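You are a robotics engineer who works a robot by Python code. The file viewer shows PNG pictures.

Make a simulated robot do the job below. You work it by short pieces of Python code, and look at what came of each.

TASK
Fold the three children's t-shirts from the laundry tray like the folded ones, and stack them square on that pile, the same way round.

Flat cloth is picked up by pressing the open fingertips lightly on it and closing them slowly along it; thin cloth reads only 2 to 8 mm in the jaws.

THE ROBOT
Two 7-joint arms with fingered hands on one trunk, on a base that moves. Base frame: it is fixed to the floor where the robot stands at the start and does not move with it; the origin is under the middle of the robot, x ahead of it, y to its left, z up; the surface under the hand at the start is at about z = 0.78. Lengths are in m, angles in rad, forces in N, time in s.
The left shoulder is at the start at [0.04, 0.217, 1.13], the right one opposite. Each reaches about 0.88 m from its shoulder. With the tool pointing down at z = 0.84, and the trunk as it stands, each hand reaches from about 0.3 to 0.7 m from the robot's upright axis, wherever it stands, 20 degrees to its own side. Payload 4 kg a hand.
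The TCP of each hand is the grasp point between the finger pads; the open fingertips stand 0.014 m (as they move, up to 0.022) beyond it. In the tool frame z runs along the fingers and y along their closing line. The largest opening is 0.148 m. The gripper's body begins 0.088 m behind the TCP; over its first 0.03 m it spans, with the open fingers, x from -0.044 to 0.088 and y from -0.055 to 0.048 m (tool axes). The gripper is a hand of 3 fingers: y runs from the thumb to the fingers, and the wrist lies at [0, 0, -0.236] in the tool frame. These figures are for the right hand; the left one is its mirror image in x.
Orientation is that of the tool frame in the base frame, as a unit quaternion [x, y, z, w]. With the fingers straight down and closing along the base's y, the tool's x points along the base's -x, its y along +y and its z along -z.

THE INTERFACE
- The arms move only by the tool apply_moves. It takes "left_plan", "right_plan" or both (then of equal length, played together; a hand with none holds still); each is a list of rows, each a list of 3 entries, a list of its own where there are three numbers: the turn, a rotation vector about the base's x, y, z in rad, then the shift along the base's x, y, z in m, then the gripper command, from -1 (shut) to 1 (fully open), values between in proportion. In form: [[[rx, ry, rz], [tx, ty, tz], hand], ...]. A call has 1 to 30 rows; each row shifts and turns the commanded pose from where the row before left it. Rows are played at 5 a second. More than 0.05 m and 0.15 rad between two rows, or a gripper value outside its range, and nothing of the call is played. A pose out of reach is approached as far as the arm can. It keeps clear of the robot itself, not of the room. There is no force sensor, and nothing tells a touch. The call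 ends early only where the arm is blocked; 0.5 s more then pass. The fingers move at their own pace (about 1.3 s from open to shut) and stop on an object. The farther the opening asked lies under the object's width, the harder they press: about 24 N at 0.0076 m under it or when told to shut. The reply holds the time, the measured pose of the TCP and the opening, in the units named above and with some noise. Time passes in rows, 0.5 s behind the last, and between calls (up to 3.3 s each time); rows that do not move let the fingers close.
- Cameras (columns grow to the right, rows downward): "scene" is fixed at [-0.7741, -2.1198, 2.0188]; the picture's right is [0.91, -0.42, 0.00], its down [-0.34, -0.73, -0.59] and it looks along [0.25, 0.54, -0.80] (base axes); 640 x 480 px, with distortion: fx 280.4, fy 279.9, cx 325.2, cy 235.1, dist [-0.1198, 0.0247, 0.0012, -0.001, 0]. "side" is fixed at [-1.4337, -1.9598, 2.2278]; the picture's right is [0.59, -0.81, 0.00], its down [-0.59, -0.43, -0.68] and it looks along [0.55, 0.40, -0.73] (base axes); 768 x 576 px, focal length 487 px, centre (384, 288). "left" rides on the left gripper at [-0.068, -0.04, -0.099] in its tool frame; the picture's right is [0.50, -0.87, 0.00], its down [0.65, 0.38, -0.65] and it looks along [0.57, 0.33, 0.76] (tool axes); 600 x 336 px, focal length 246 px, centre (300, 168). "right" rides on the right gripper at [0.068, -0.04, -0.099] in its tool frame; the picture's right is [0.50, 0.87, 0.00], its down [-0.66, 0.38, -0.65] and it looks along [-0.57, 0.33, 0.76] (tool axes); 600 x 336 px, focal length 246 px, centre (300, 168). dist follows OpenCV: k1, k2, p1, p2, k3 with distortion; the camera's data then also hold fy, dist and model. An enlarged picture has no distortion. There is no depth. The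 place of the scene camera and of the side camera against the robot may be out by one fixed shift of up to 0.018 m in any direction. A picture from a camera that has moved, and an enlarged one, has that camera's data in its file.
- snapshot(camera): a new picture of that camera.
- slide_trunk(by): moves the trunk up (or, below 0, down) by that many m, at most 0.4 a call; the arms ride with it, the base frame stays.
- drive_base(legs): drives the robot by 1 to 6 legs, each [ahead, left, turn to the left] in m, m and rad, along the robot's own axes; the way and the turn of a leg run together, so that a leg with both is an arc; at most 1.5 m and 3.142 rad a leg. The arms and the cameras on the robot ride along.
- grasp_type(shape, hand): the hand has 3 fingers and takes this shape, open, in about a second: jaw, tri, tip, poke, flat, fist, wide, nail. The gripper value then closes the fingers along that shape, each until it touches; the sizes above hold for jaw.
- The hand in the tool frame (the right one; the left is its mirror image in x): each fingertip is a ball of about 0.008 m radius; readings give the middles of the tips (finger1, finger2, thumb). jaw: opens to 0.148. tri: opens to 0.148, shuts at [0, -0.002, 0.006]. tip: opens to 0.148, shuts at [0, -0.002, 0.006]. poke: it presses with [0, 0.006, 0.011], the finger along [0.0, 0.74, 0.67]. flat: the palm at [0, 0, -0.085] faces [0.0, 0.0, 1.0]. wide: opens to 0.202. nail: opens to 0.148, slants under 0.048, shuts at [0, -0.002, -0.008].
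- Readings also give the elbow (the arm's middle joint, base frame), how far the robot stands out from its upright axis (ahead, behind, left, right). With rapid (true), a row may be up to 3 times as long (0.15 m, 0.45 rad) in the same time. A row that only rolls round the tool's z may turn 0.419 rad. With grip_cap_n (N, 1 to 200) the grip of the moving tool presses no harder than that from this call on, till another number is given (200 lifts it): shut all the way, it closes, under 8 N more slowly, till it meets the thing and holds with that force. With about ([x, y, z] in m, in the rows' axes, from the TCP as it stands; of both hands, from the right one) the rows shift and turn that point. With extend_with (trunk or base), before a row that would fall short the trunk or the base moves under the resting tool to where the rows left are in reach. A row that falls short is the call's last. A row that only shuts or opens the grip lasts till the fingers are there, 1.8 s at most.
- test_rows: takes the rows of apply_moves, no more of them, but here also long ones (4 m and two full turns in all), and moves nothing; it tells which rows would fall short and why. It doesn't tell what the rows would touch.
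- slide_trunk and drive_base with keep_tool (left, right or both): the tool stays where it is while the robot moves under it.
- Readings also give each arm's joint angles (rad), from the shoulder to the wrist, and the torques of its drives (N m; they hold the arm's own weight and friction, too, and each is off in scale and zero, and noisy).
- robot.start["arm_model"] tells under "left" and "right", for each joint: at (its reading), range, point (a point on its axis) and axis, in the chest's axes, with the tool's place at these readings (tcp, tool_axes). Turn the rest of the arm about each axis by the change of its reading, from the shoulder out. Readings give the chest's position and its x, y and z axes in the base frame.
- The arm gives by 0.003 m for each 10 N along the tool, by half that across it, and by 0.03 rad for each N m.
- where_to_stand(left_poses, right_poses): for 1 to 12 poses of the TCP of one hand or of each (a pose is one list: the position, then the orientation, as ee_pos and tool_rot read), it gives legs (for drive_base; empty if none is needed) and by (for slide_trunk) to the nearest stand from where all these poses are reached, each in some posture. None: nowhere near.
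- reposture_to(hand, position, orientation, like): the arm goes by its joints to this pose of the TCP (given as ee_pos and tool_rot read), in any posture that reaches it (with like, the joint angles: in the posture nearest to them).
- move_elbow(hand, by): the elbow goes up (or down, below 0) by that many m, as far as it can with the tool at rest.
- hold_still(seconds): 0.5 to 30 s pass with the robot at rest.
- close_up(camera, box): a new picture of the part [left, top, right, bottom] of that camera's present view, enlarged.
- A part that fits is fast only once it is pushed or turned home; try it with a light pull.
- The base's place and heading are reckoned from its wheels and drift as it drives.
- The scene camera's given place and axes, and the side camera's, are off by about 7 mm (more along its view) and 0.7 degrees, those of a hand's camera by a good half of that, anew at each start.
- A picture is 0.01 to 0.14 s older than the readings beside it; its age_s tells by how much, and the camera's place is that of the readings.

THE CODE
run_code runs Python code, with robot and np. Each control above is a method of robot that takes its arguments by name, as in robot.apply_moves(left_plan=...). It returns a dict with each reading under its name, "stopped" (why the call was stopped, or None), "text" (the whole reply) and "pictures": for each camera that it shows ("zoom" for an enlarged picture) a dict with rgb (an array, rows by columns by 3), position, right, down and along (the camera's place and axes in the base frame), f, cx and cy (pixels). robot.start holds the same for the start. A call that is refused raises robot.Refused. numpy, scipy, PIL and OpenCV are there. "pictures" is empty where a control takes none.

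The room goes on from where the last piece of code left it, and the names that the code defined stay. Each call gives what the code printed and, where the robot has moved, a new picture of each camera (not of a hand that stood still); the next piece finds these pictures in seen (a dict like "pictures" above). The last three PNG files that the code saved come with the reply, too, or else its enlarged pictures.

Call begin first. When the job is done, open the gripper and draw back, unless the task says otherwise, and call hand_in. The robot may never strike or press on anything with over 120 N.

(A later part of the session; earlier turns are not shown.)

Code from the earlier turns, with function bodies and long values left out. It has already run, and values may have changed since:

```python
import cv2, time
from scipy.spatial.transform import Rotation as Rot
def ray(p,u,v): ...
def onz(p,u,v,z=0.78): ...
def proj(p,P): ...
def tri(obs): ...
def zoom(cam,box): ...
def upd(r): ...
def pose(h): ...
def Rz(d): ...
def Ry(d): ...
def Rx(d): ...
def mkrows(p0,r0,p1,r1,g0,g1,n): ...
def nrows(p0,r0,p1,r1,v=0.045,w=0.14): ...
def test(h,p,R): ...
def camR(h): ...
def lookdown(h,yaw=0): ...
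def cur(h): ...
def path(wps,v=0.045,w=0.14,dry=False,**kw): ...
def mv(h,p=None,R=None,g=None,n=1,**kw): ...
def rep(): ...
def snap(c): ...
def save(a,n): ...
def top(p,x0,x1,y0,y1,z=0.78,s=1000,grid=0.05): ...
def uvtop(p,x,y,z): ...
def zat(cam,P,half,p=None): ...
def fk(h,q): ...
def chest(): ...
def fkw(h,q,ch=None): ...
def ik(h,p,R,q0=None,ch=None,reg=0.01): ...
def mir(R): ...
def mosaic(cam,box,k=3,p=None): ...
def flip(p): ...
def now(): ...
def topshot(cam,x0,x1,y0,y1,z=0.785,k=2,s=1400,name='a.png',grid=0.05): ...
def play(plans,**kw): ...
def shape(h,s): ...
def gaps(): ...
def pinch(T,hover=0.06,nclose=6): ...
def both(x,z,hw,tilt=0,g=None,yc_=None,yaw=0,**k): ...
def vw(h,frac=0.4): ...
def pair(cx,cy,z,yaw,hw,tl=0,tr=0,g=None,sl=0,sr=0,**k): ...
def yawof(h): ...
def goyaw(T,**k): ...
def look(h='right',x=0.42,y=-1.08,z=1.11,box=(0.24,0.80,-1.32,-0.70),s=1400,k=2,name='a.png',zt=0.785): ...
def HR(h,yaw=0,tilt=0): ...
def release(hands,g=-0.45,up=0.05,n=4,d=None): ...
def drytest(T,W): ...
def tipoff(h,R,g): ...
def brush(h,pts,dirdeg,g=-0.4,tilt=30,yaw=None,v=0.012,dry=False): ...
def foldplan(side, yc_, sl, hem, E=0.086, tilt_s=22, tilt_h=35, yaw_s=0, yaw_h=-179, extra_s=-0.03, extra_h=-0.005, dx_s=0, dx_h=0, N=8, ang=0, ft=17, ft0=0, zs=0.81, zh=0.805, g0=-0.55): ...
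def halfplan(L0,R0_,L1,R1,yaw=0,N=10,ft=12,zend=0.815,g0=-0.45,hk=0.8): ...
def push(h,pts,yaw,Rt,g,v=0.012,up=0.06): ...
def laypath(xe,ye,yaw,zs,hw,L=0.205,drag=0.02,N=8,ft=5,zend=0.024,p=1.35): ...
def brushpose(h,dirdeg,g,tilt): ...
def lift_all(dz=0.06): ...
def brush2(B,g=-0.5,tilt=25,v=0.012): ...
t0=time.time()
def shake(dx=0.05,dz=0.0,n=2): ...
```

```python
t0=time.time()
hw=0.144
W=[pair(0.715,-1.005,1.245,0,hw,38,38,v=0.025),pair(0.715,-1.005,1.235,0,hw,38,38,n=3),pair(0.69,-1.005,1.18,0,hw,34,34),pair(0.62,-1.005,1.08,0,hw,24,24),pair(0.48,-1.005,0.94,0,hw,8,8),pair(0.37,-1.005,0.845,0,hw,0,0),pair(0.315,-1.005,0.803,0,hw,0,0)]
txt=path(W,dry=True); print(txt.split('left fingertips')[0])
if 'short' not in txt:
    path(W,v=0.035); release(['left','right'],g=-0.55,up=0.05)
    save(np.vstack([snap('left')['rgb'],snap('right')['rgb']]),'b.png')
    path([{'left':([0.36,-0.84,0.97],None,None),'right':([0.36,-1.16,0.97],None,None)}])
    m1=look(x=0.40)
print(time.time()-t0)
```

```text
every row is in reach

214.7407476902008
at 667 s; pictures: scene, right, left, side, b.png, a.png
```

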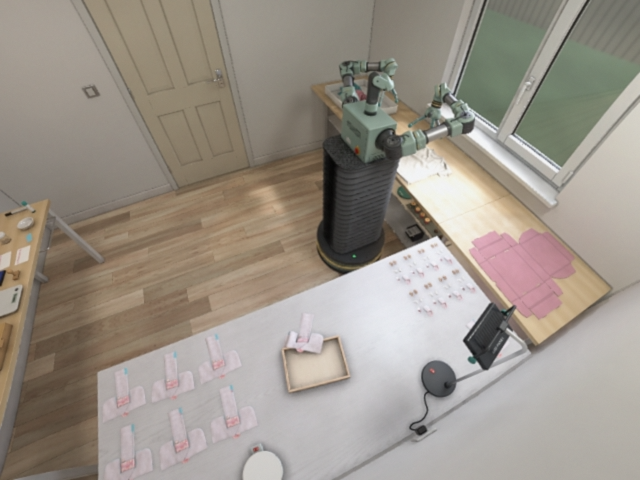

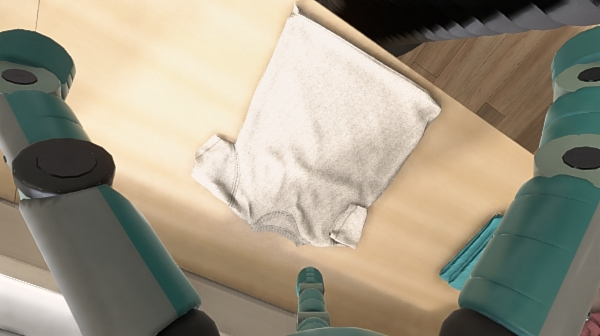

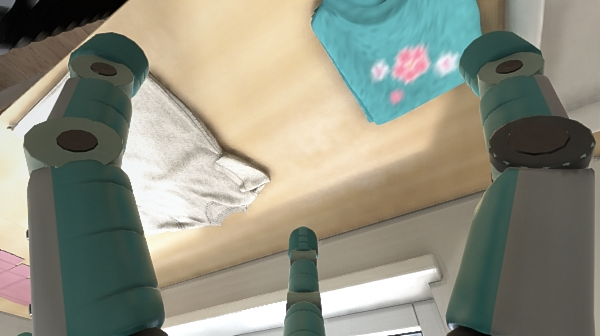

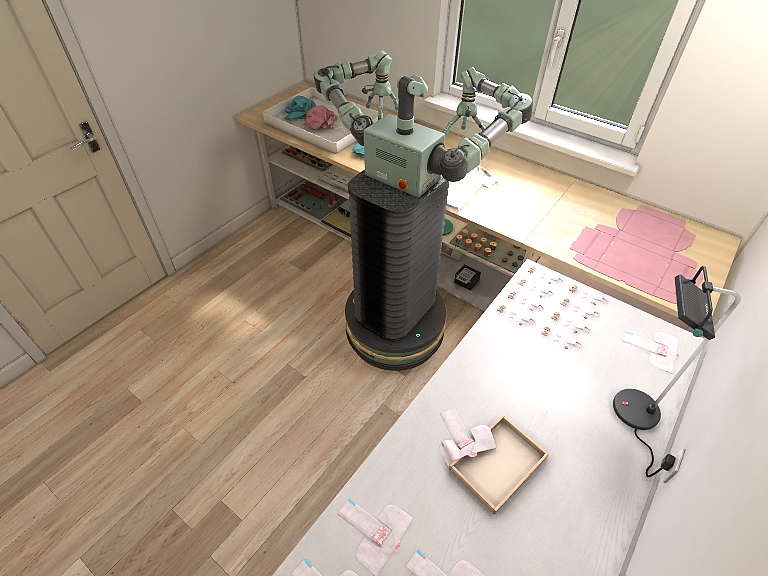

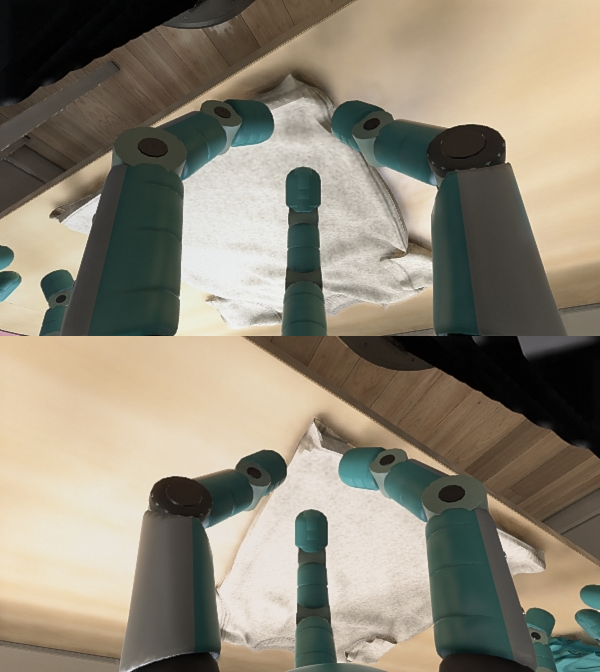

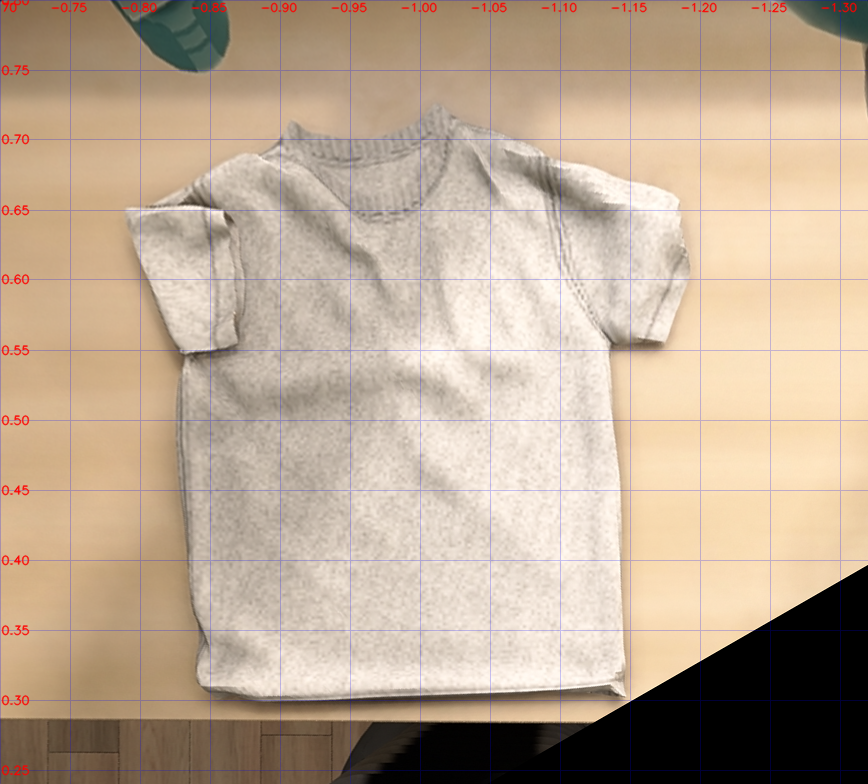

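```python
t0=time.time()
def hold(h,x,y,yaw=0,g=-0.4,z=0.7945,tilt=0):
    goyaw({h:([x,y,0.87],yaw,Ry(-tilt),g)})
    path([{h:([x,y,z+0.014],None,None),'v':0.03},{h:([x,y,z],None,None),'n':2}])
def unhold(h): path([{h:(cur(h)[0]+[-0.003,0,0.06],None,None),'v':0.025}])
shape('right','jaw')
hold('right',0.60,-1.08)
brush2({'left':([(0.605,-0.895,0.7875),(0.605,-0.84,0.789),(0.603,-0.79,0.787),(0.60,-0.725,0.785)],92)},g=-0.4)
unhold('right')
m1=look(x=0.41); print(time.time()-t0)
```

```text
155.678870677948
at 693 s; pictures: scene, right, side, a.png
```

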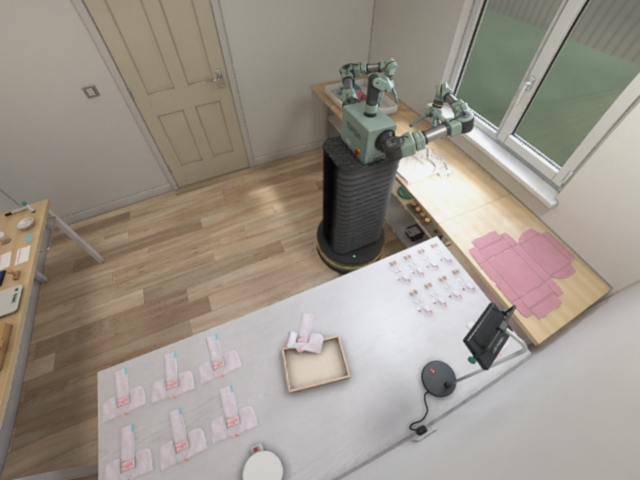

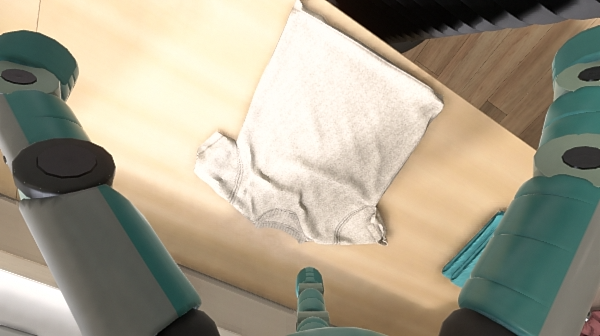

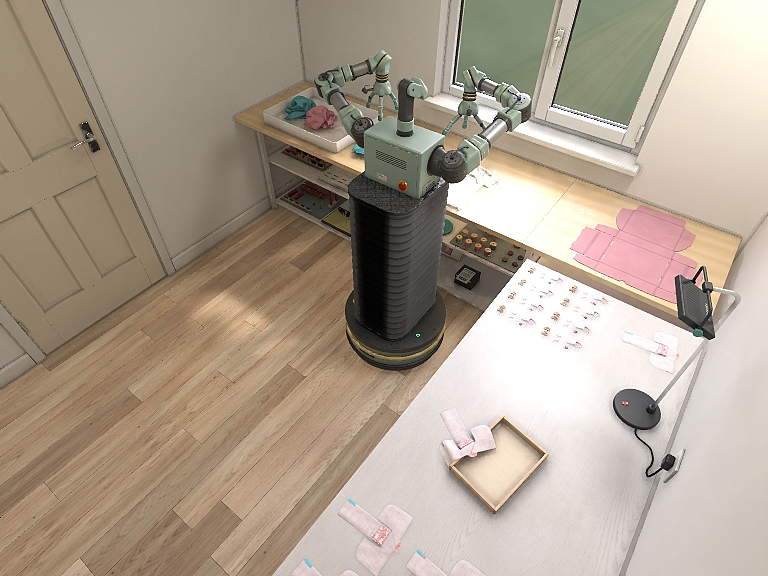

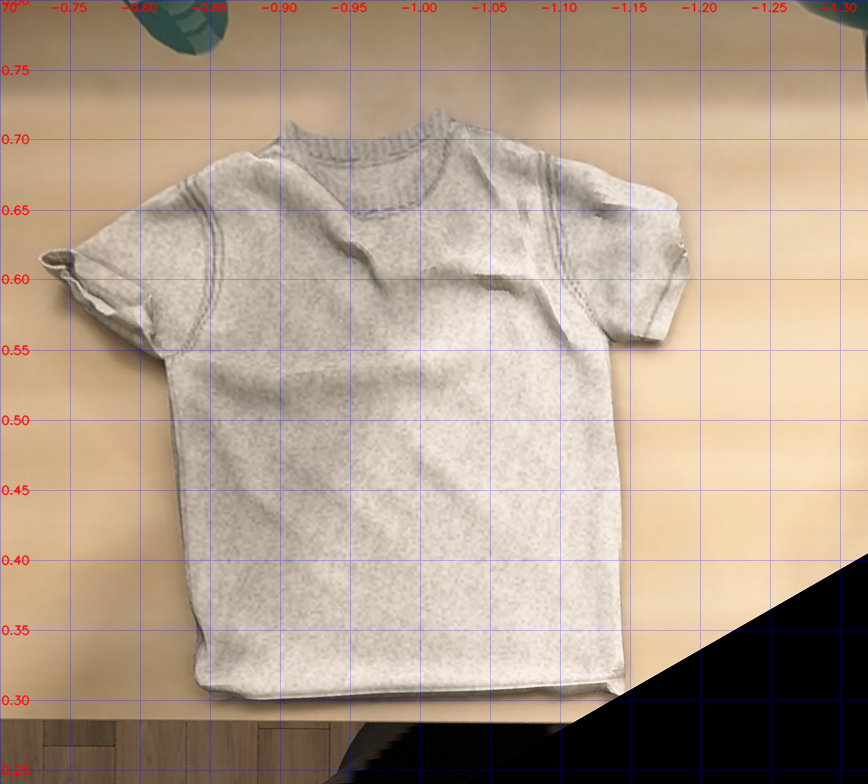

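```python
t0=time.time()
shape('right','jaw')
hold('right',0.56,-1.06)
brush2({'left':([(0.612,-0.815,0.7865),(0.575,-0.782,0.786),(0.53,-0.742,0.785)],138)},g=-0.45)
unhold('right')
goyaw({'left':([0.36,-1.0,0.93],-179,None,-0.55),'right':([0.58,-1.18,0.90],0,None,-0.55)})
T,W=foldplan(-1,-0.979,(0.645,-1.143),(0.325,-1.130),E=0.085,ang=4.5,ft=20,tilt_s=20,extra_s=-0.022,extra_h=0.0)
txt=drytest(T,W); print(txt, W[-1]['left'][0],W[-1]['right'][0])
if 'short' not in txt:
    pinch(T); path(W); print(gaps())
    release(['left','right'],g=-0.55,up=0.045,d={'left':[0,0.025,0],'right':[0,0.005,0]})
    save(np.vstack([snap('left')['rgb'],snap('right')['rgb']]),'b.png')
    path([{'left':([0.36,-0.9,0.95],HR('left',-179),None),'right':([0.56,-1.05,0.95],HR('right',0),None)}])
    m1=look(x=0.41,box=(0.26,0.78,-1.2,-0.70),s=1600)
print(time.time()-t0)
```

```text
every row is in reach
 [np.float64(0.31749865521433246), np.float64(-1.0346863773566715), np.float64(0.805)] [np.float64(0.6332513762652661), np.float64(-0.9937195814581895), np.float64(0.81)]
pinch {'right': ([0.6449, -1.1439, 0.7953], 0.0147), 'left': ([0.3229, -1.1301, 0.7961], 0.0156)}
(0.0133, 0.0123)
225.76613330841064
at 732 s; pictures: scene, left, side, b.png, a.png
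```

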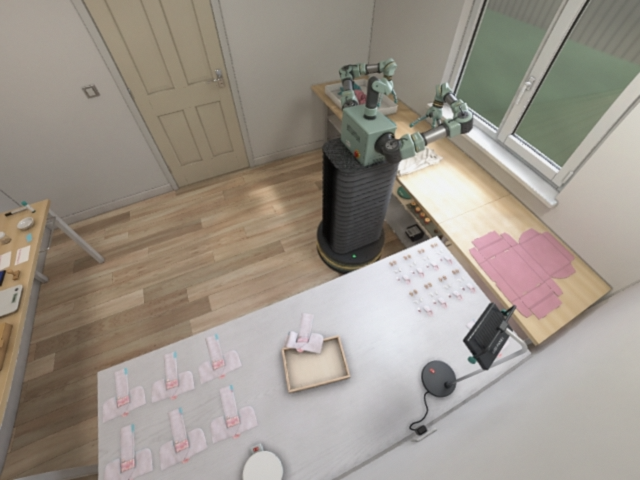

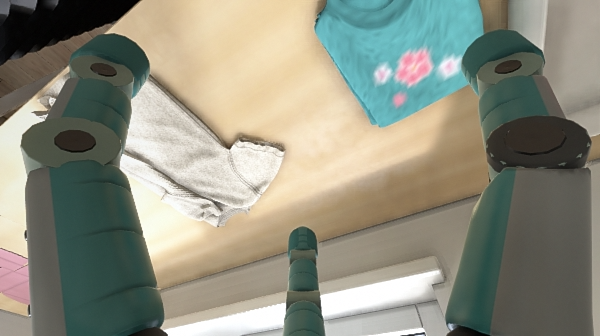

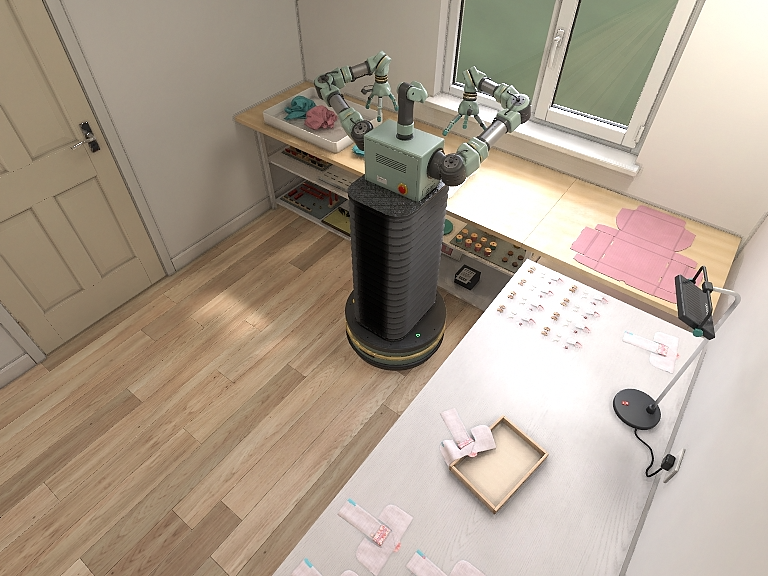

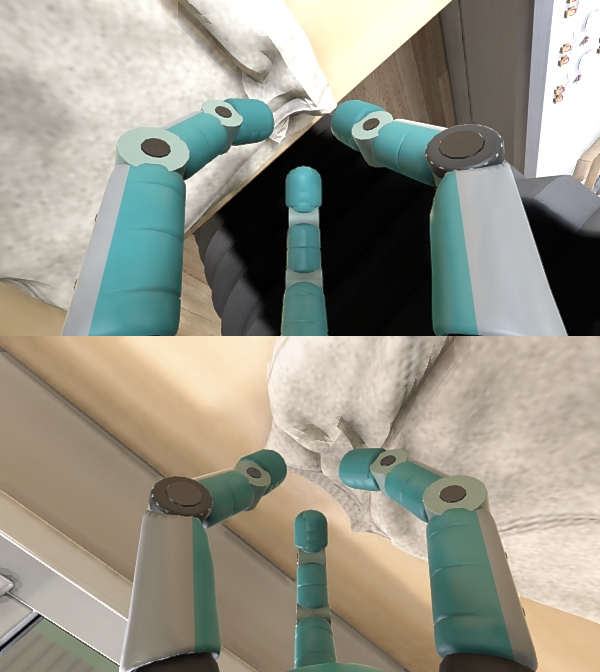

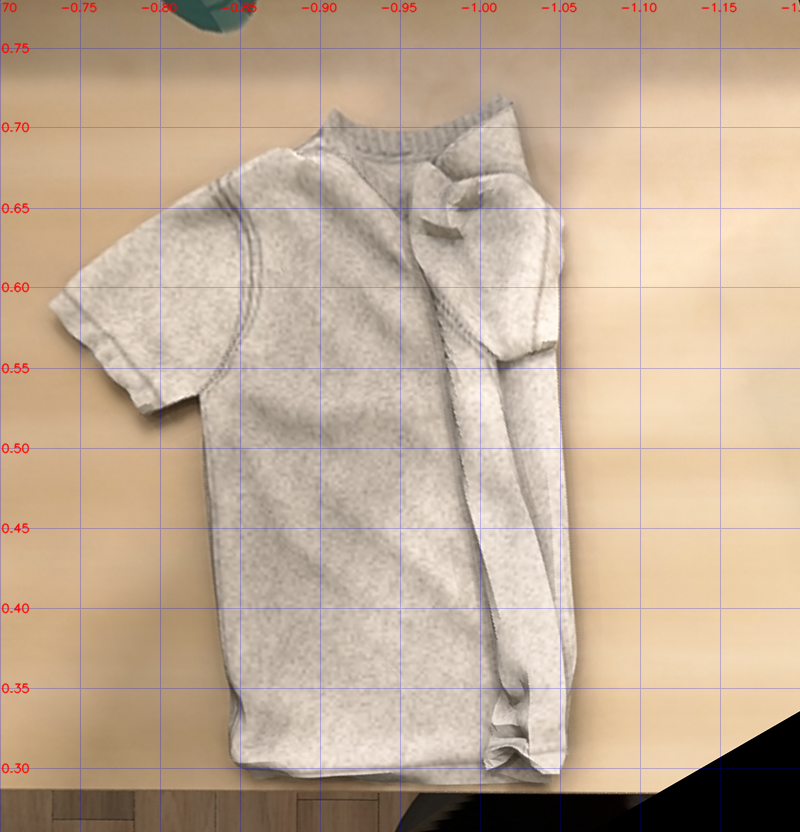

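```python
t0=time.time()
shape('right','jaw')
hold('left',0.60,-0.86)
brush2({'right':([(0.615,-0.945,0.7875),(0.612,-1.03,0.789),(0.605,-1.12,0.7875),(0.595,-1.235,0.785)],-92)},g=-0.15,v=0.016)
unhold('left')
hold('left',0.35,-0.885)
brush2({'right':([(0.345,-0.985,0.7865),(0.345,-1.06,0.7875),(0.345,-1.11,0.786),(0.345,-1.17,0.785)],-90)},g=-0.35,v=0.016)
unhold('left')
m1=look(x=0.41); print(time.time()-t0)
```

```text
259.64090156555176
at 774 s; pictures: scene, side, a.png
```

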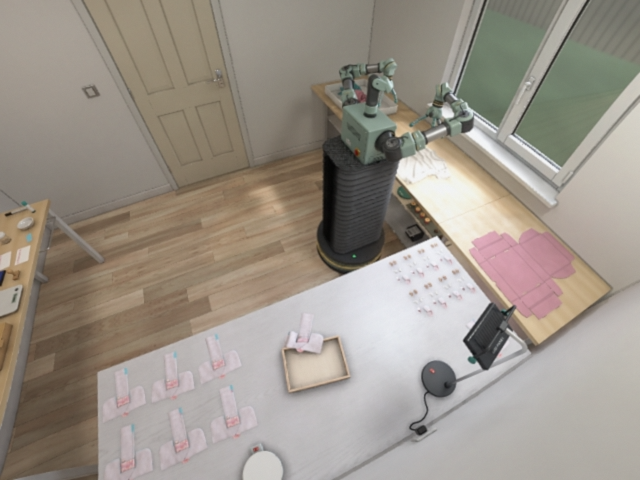

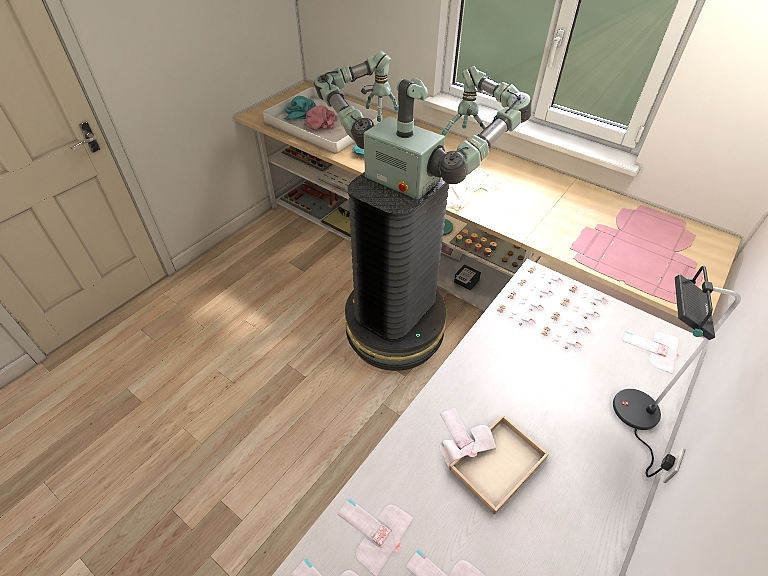

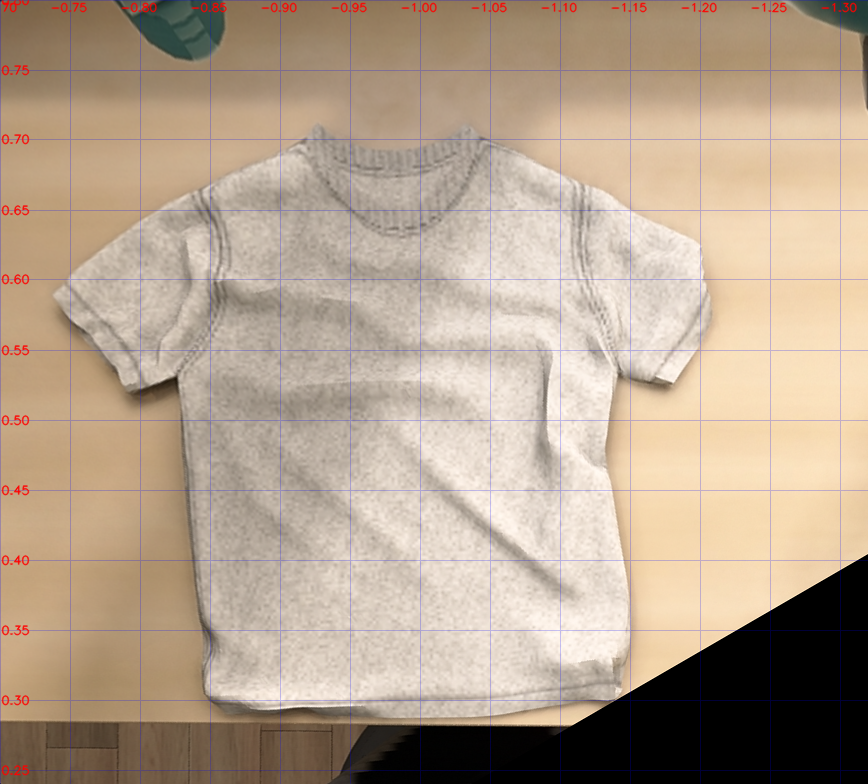

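```python
t0=time.time()
def sidefold(side,yc_,sl,hem,look_=True,**k):
    hs='right' if side<0 else 'left'; hh='left' if side<0 else 'right'
    shape('right','jaw'); shape('left','jaw'); g0=k.get('g0',-0.55)
    goyaw({hh:([0.36,yc_,0.93],side*179,None,g0),hs:([0.56,sl[1],0.90],-side*k.get('yaw_s',0),None,g0)})
    T,W=foldplan(side,yc_,sl,hem,**k)
    txt=drytest(T,W); print(txt, np.round(W[-1][hs][0],3),np.round(W[-1][hh][0],3))
    if 'short' in txt: return None
    pinch(T); path(W); print(gaps())
    save(zoom('scene',[390,120,510,210]),'c.png')
    release(['left','right'],g=-0.6,up=0.045,d={hh:[0,-side*0.022,0],hs:[0,-side*0.012,0]})
    save(np.vstack([snap('left')['rgb'],snap('right')['rgb']]),'b.png')
    path([{hh:([0.36,yc_-side*0.1,0.95],HR(hh,side*179),None),hs:([0.56,yc_+side*0.06,0.95],HR(hs,0),None)}])
    return look(x=0.41,box=(0.26,0.78,-1.25,-0.70),s=1500)
m1=sidefold(-1,-0.987,(0.573,-1.187),(0.316,-1.133),E=0.086,ang=2,ft=12,tilt_s=28,yaw_s=-15,extra_s=-0.03,extra_h=-0.01,g0=-0.62,zs=0.806)
print(time.time()-t0)
```

```text
every row is in reach
 [ 0.566 -0.992  0.806] [ 0.313 -1.044  0.805]
pinch {'right': ([0.5733, -1.1877, 0.7987], 0.0145), 'left': ([0.3132, -1.134, 0.7948], 0.0149)}
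(0.0149, 0.0144)
141.9585154056549
at 802 s; pictures: scene, side, c.png, b.png, a.png
```

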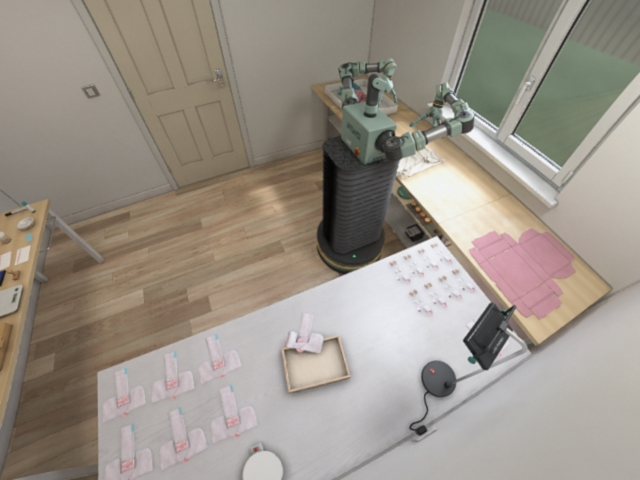

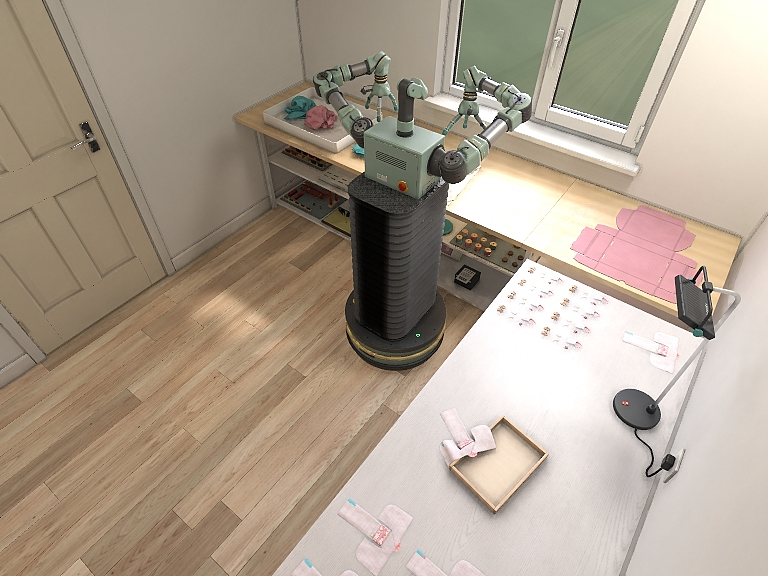

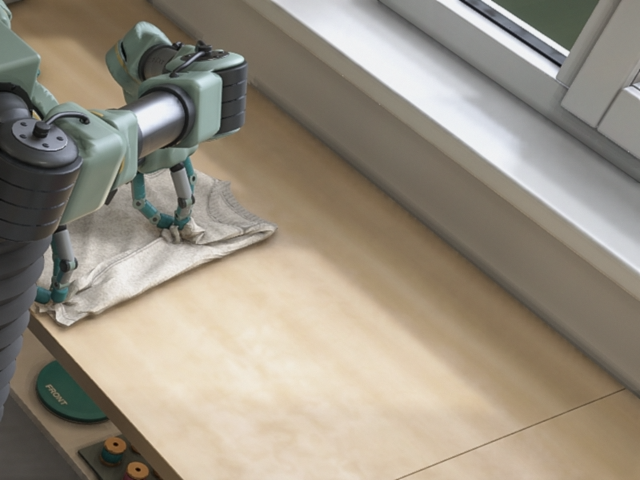

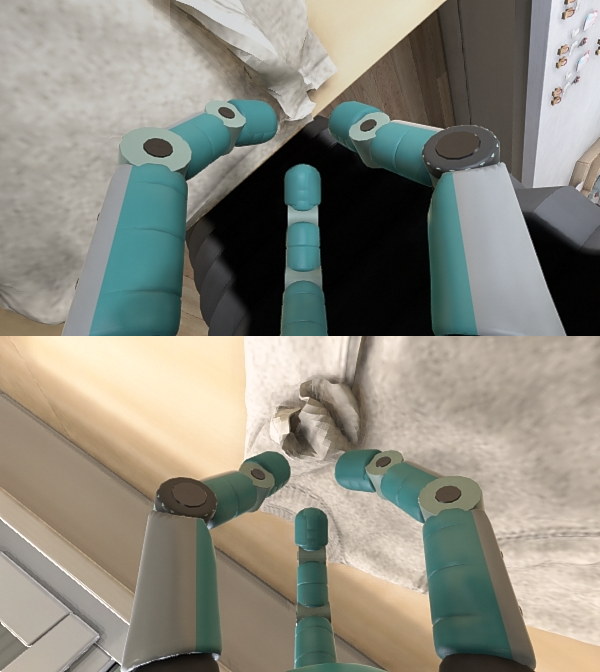

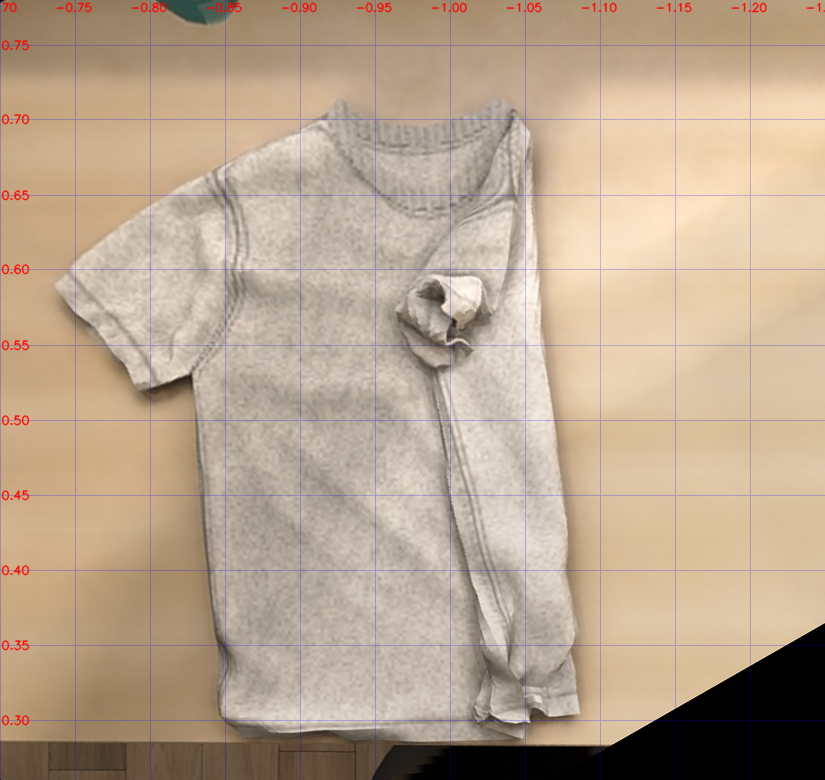

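```python
t0=time.time()
goyaw({'right':([0.42,-1.35,1.0],0,None,1)})
brush2({'left':([(0.572,-1.035,0.797),(0.577,-0.99,0.796),(0.582,-0.955,0.792),(0.588,-0.90,0.790)],84)},g=-0.5,tilt=28)
brush2({'left':([(0.325,-1.062,0.7925),(0.325,-1.03,0.791),(0.325,-0.99,0.790)],90)},g=-0.6,tilt=28)
m1=look(x=0.41,box=(0.26,0.78,-1.25,-0.70),s=1500); print(time.time()-t0)
```

```text
!! ['left hand out of reach, approached as far as the arm can: row 2 (row 2: joint 4 at its end (1 is at the shoulder); short by 0.018 m and 0.14 rad)']
83.61681652069092
at 825 s; pictures: scene, right, left, side, a.png
```

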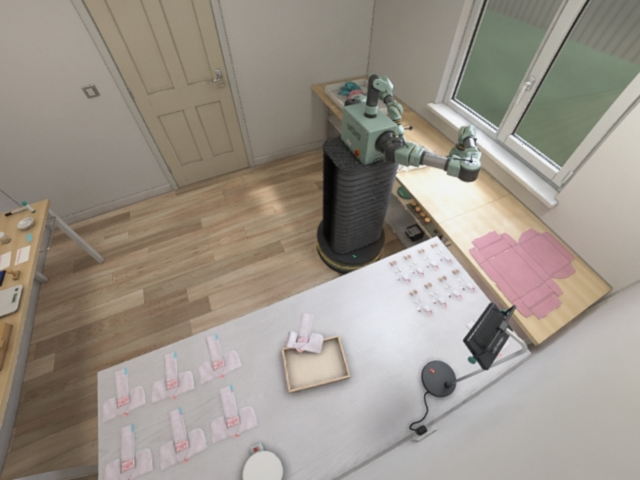

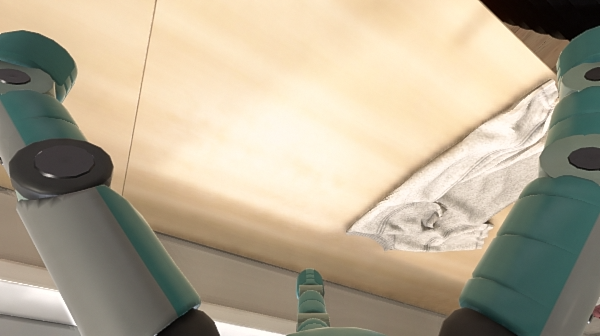

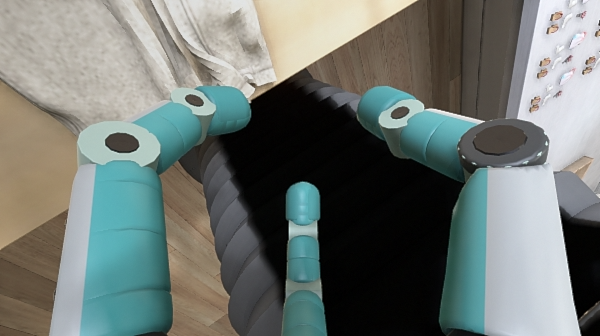

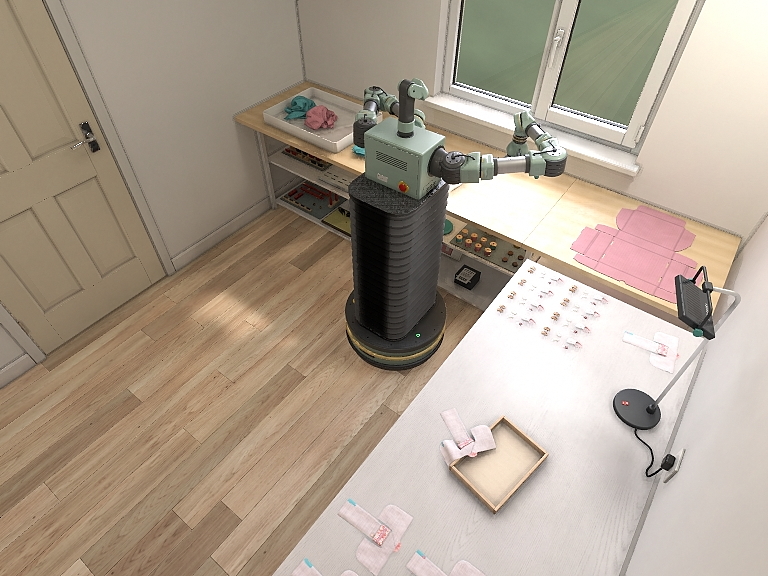

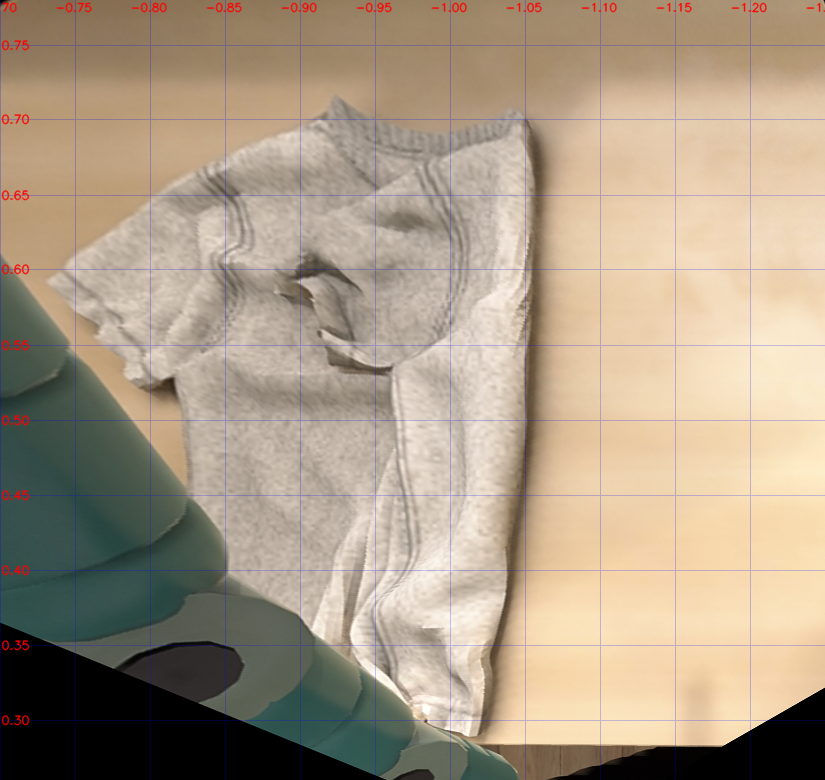

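```python
t0=time.time(); rep()
path([{'left':([0.42,-0.92,0.97],HR('left',-179),None)}])
m1=look(x=0.40,box=(0.26,0.78,-1.2,-0.70),s=1600); print(time.time()-t0)
```

```text
left [ 0.3061 -0.9819  0.9534] z [ 0.   -0.46 -0.89] y [-0.13  0.88 -0.45] gap 0.0574 q [1.513, 0.63, -1.583, 2.519, -2.182, 1.344, 0.115] elb [0.3587, -0.5998, 1.1663]
right [ 0.4189 -1.3288  1.0129] z [-0.01 -0.01 -1.  ] y [ 0.    1.   -0.01] gap 0.2006 q [1.862, 1.091, -1.71, 2.051, -2.053, 1.99, 1.866] elb [0.2298, -1.5324, 1.2356]
t 825.1 base [0.006, -1.0044, -0.004] chest [0.01, -1.0076, 1.1808]
17.483401775360107
at 833 s; pictures: scene, right, left, side, a.png
```

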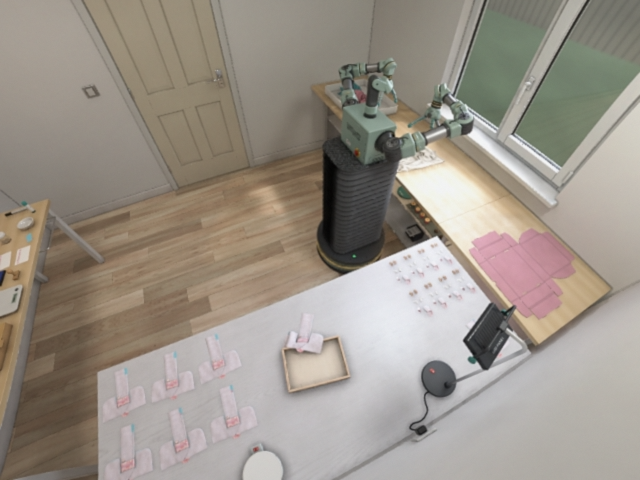

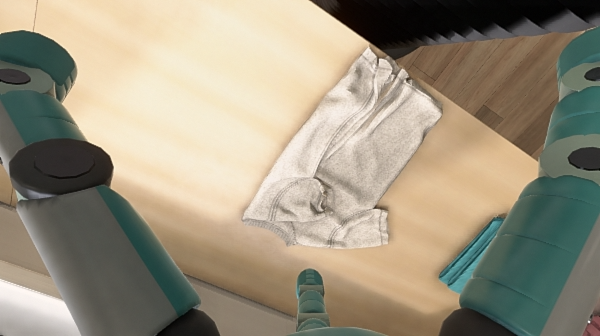

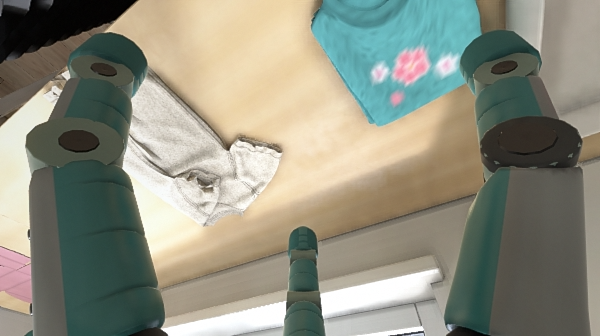

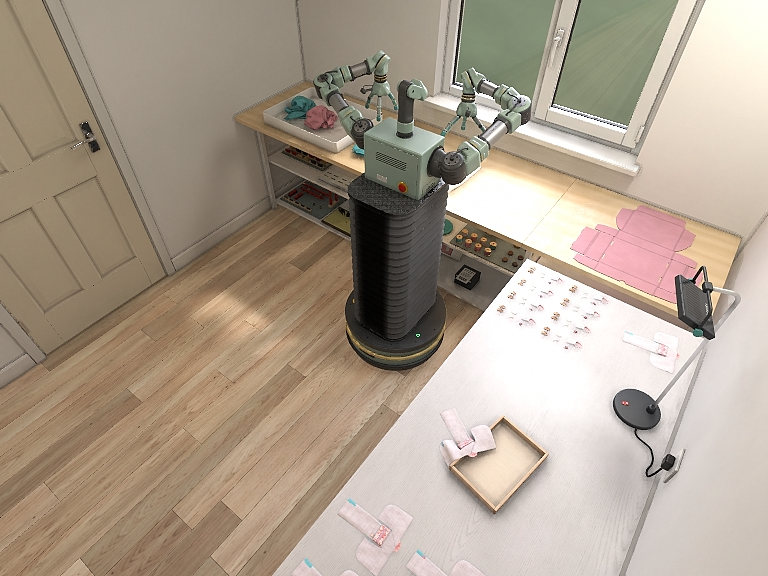

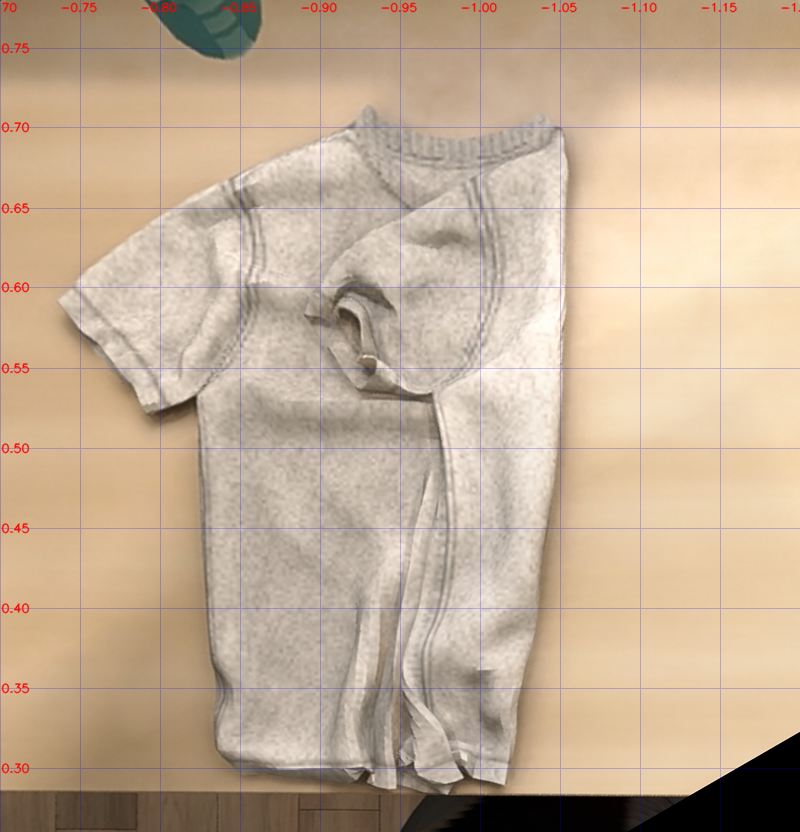

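```python
t0=time.time()
shape('right','jaw')
hold('left',0.345,-0.865,g=-0.45)
brush2({'right':([(0.355,-0.995,0.7865),(0.357,-1.055,0.7865)],-89)},g=-0.1,v=0.009,tilt=20)
unhold('left')
hold('left',0.56,-0.86)
brush2({'right':([(0.575,-1.02,0.7885),(0.575,-1.052,0.7880)],-90)},g=0.65,v=0.008,tilt=18)
unhold('left')
m1=look(x=0.40,box=(0.26,0.78,-1.2,-0.70),s=1600); print(time.time()-t0)
```

```text
184.9009621143341
at 868 s; pictures: scene, side, a.png
```

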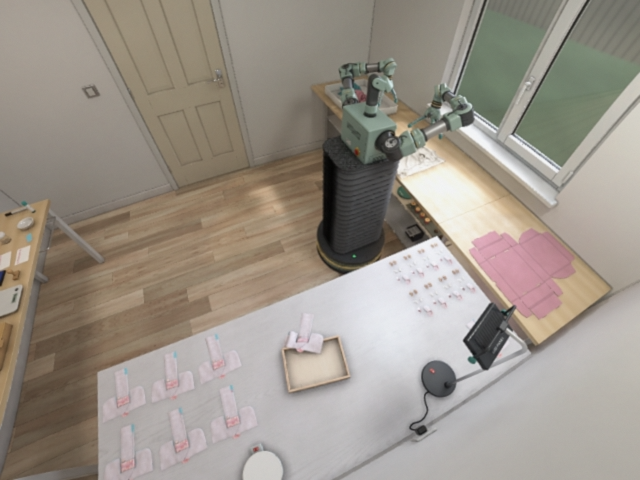

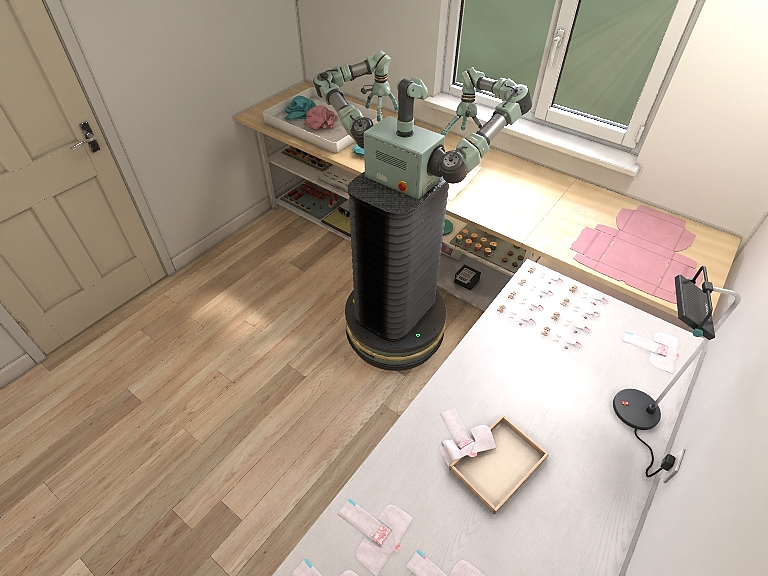

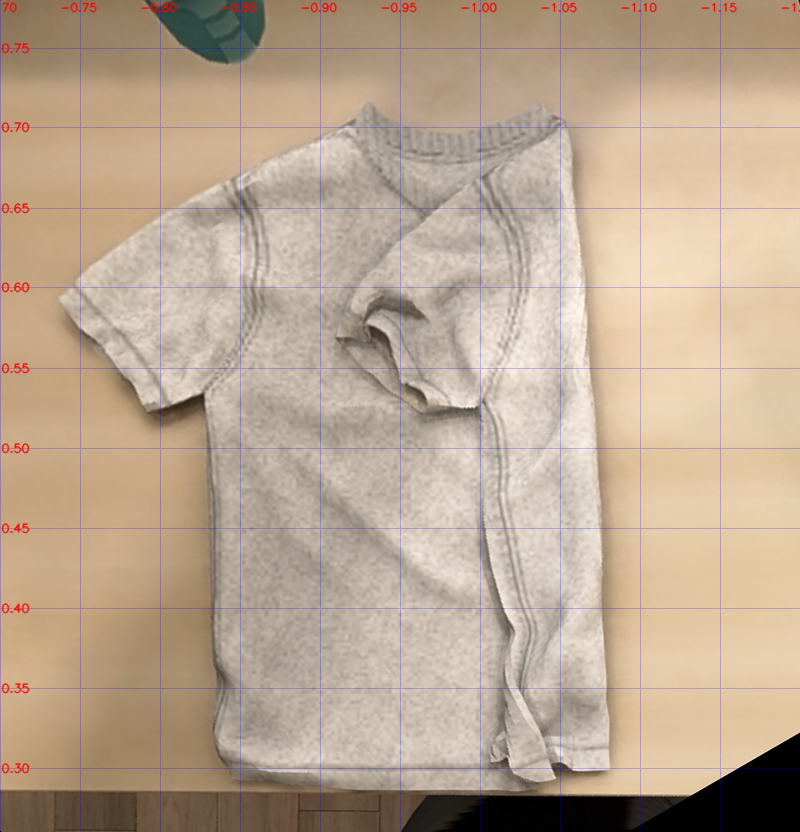

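```python
t0=time.time()
m1=sidefold(1,-0.985,(0.588,-0.757),(0.317,-0.851),E=0.092,ang=0.5,ft=14,tilt_s=28,yaw_s=-10,extra_s=-0.035,extra_h=0.016,dx_s=0.012,g0=-0.62,zs=0.809)
print(time.time()-t0,now())
```

```text
every row is in reach
 [ 0.602 -0.984  0.809] [ 0.318 -0.946  0.805]
pinch {'left': ([0.5849, -0.7579, 0.7971], 0.0153), 'right': ([0.3151, -0.849, 0.7952], 0.0137)}
(0.0122, 0.0124)
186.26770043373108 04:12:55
at 896 s; pictures: scene, right, side, c.png, b.png, a.png
```

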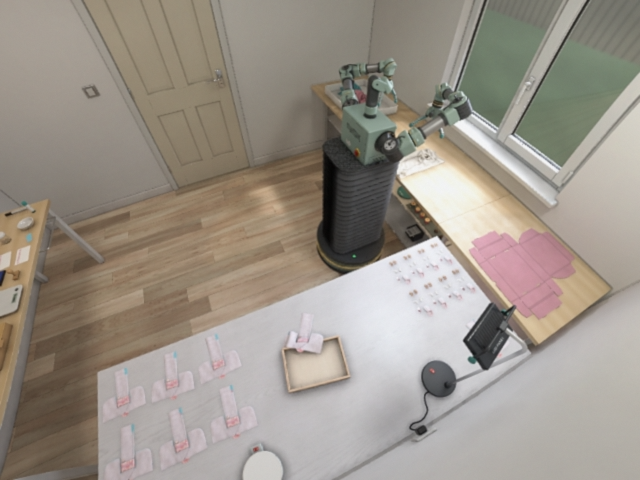

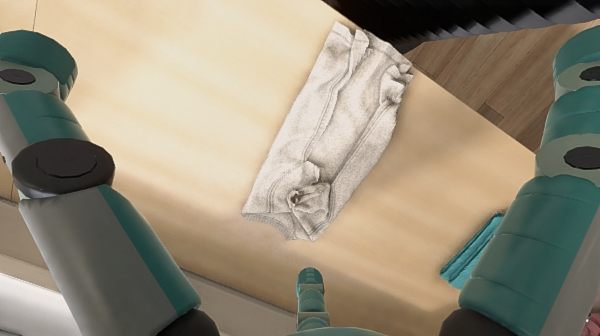

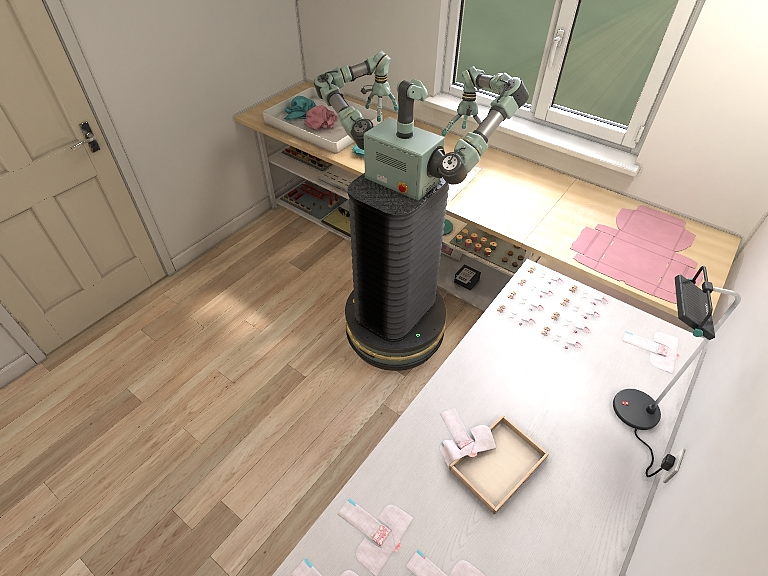

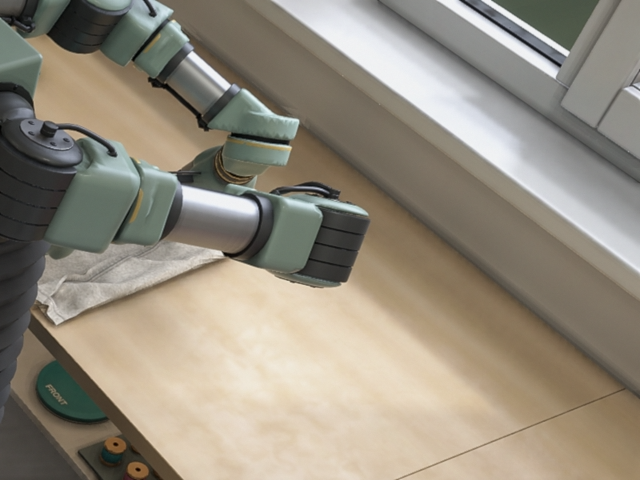

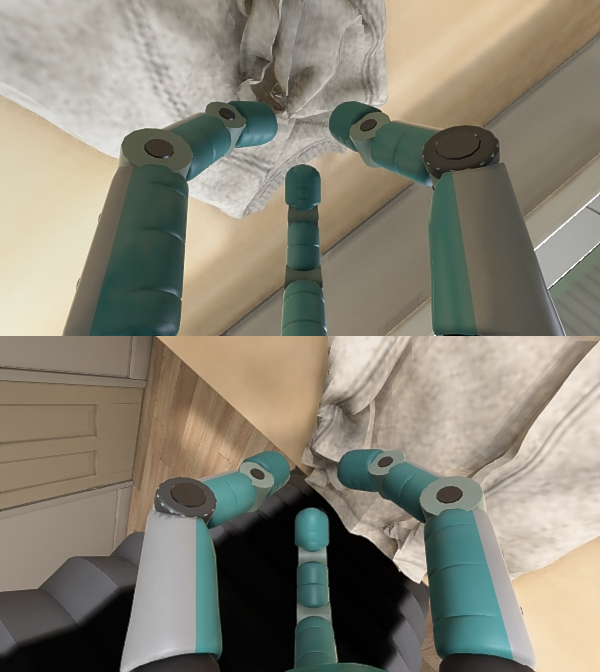

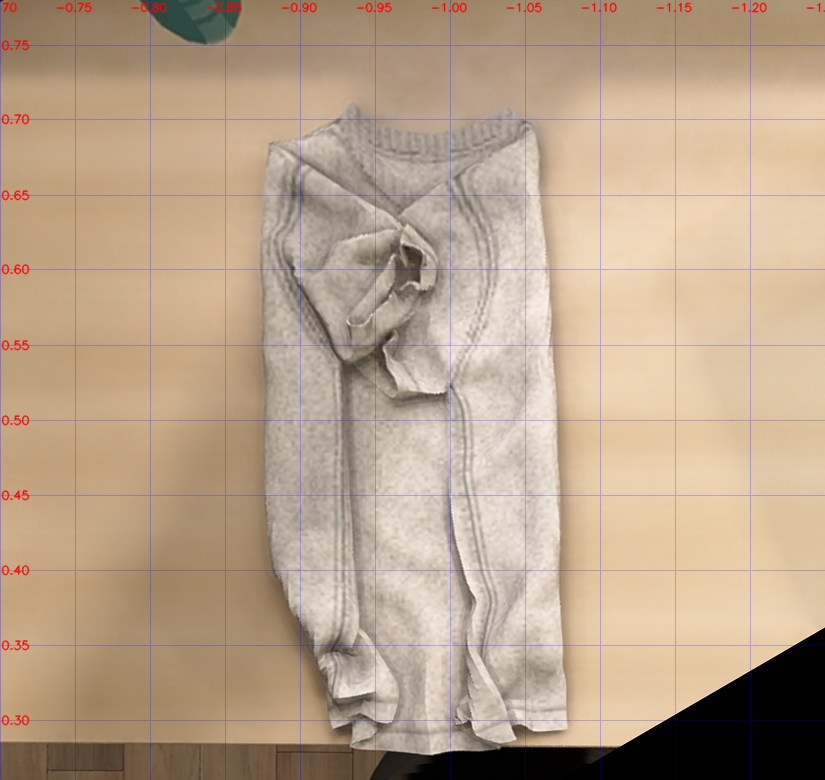

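```python
t0=time.time()
goyaw({'right':([0.50,-1.05,0.90],0,None,1)})
c1=flip(zat('right',[0.59,-0.96,0.80],0.055))
goyaw({'right':([0.36,-1.05,0.89],80,None,1)})
c3=flip(zat('right',[0.33,-0.96,0.79],0.055))
goyaw({'right':([0.45,-1.3,1.0],0,None,1),'left':([0.58,-0.84,0.89],-60,None,1)})
c2=flip(zat('left',[0.59,-0.96,0.80],0.055))
goyaw({'left':([0.36,-0.83,0.89],-70,None,1)})
c4=flip(zat('left',[0.33,-0.95,0.79],0.055))
save(np.vstack([np.hstack([c1['rgb'],c2['rgb']]),np.hstack([c3['rgb'],c4['rgb']])]),'a.png'); print(time.time()-t0)
```

```text
21.865581274032593
at 906 s; pictures: scene, right, left, side, a.png
```

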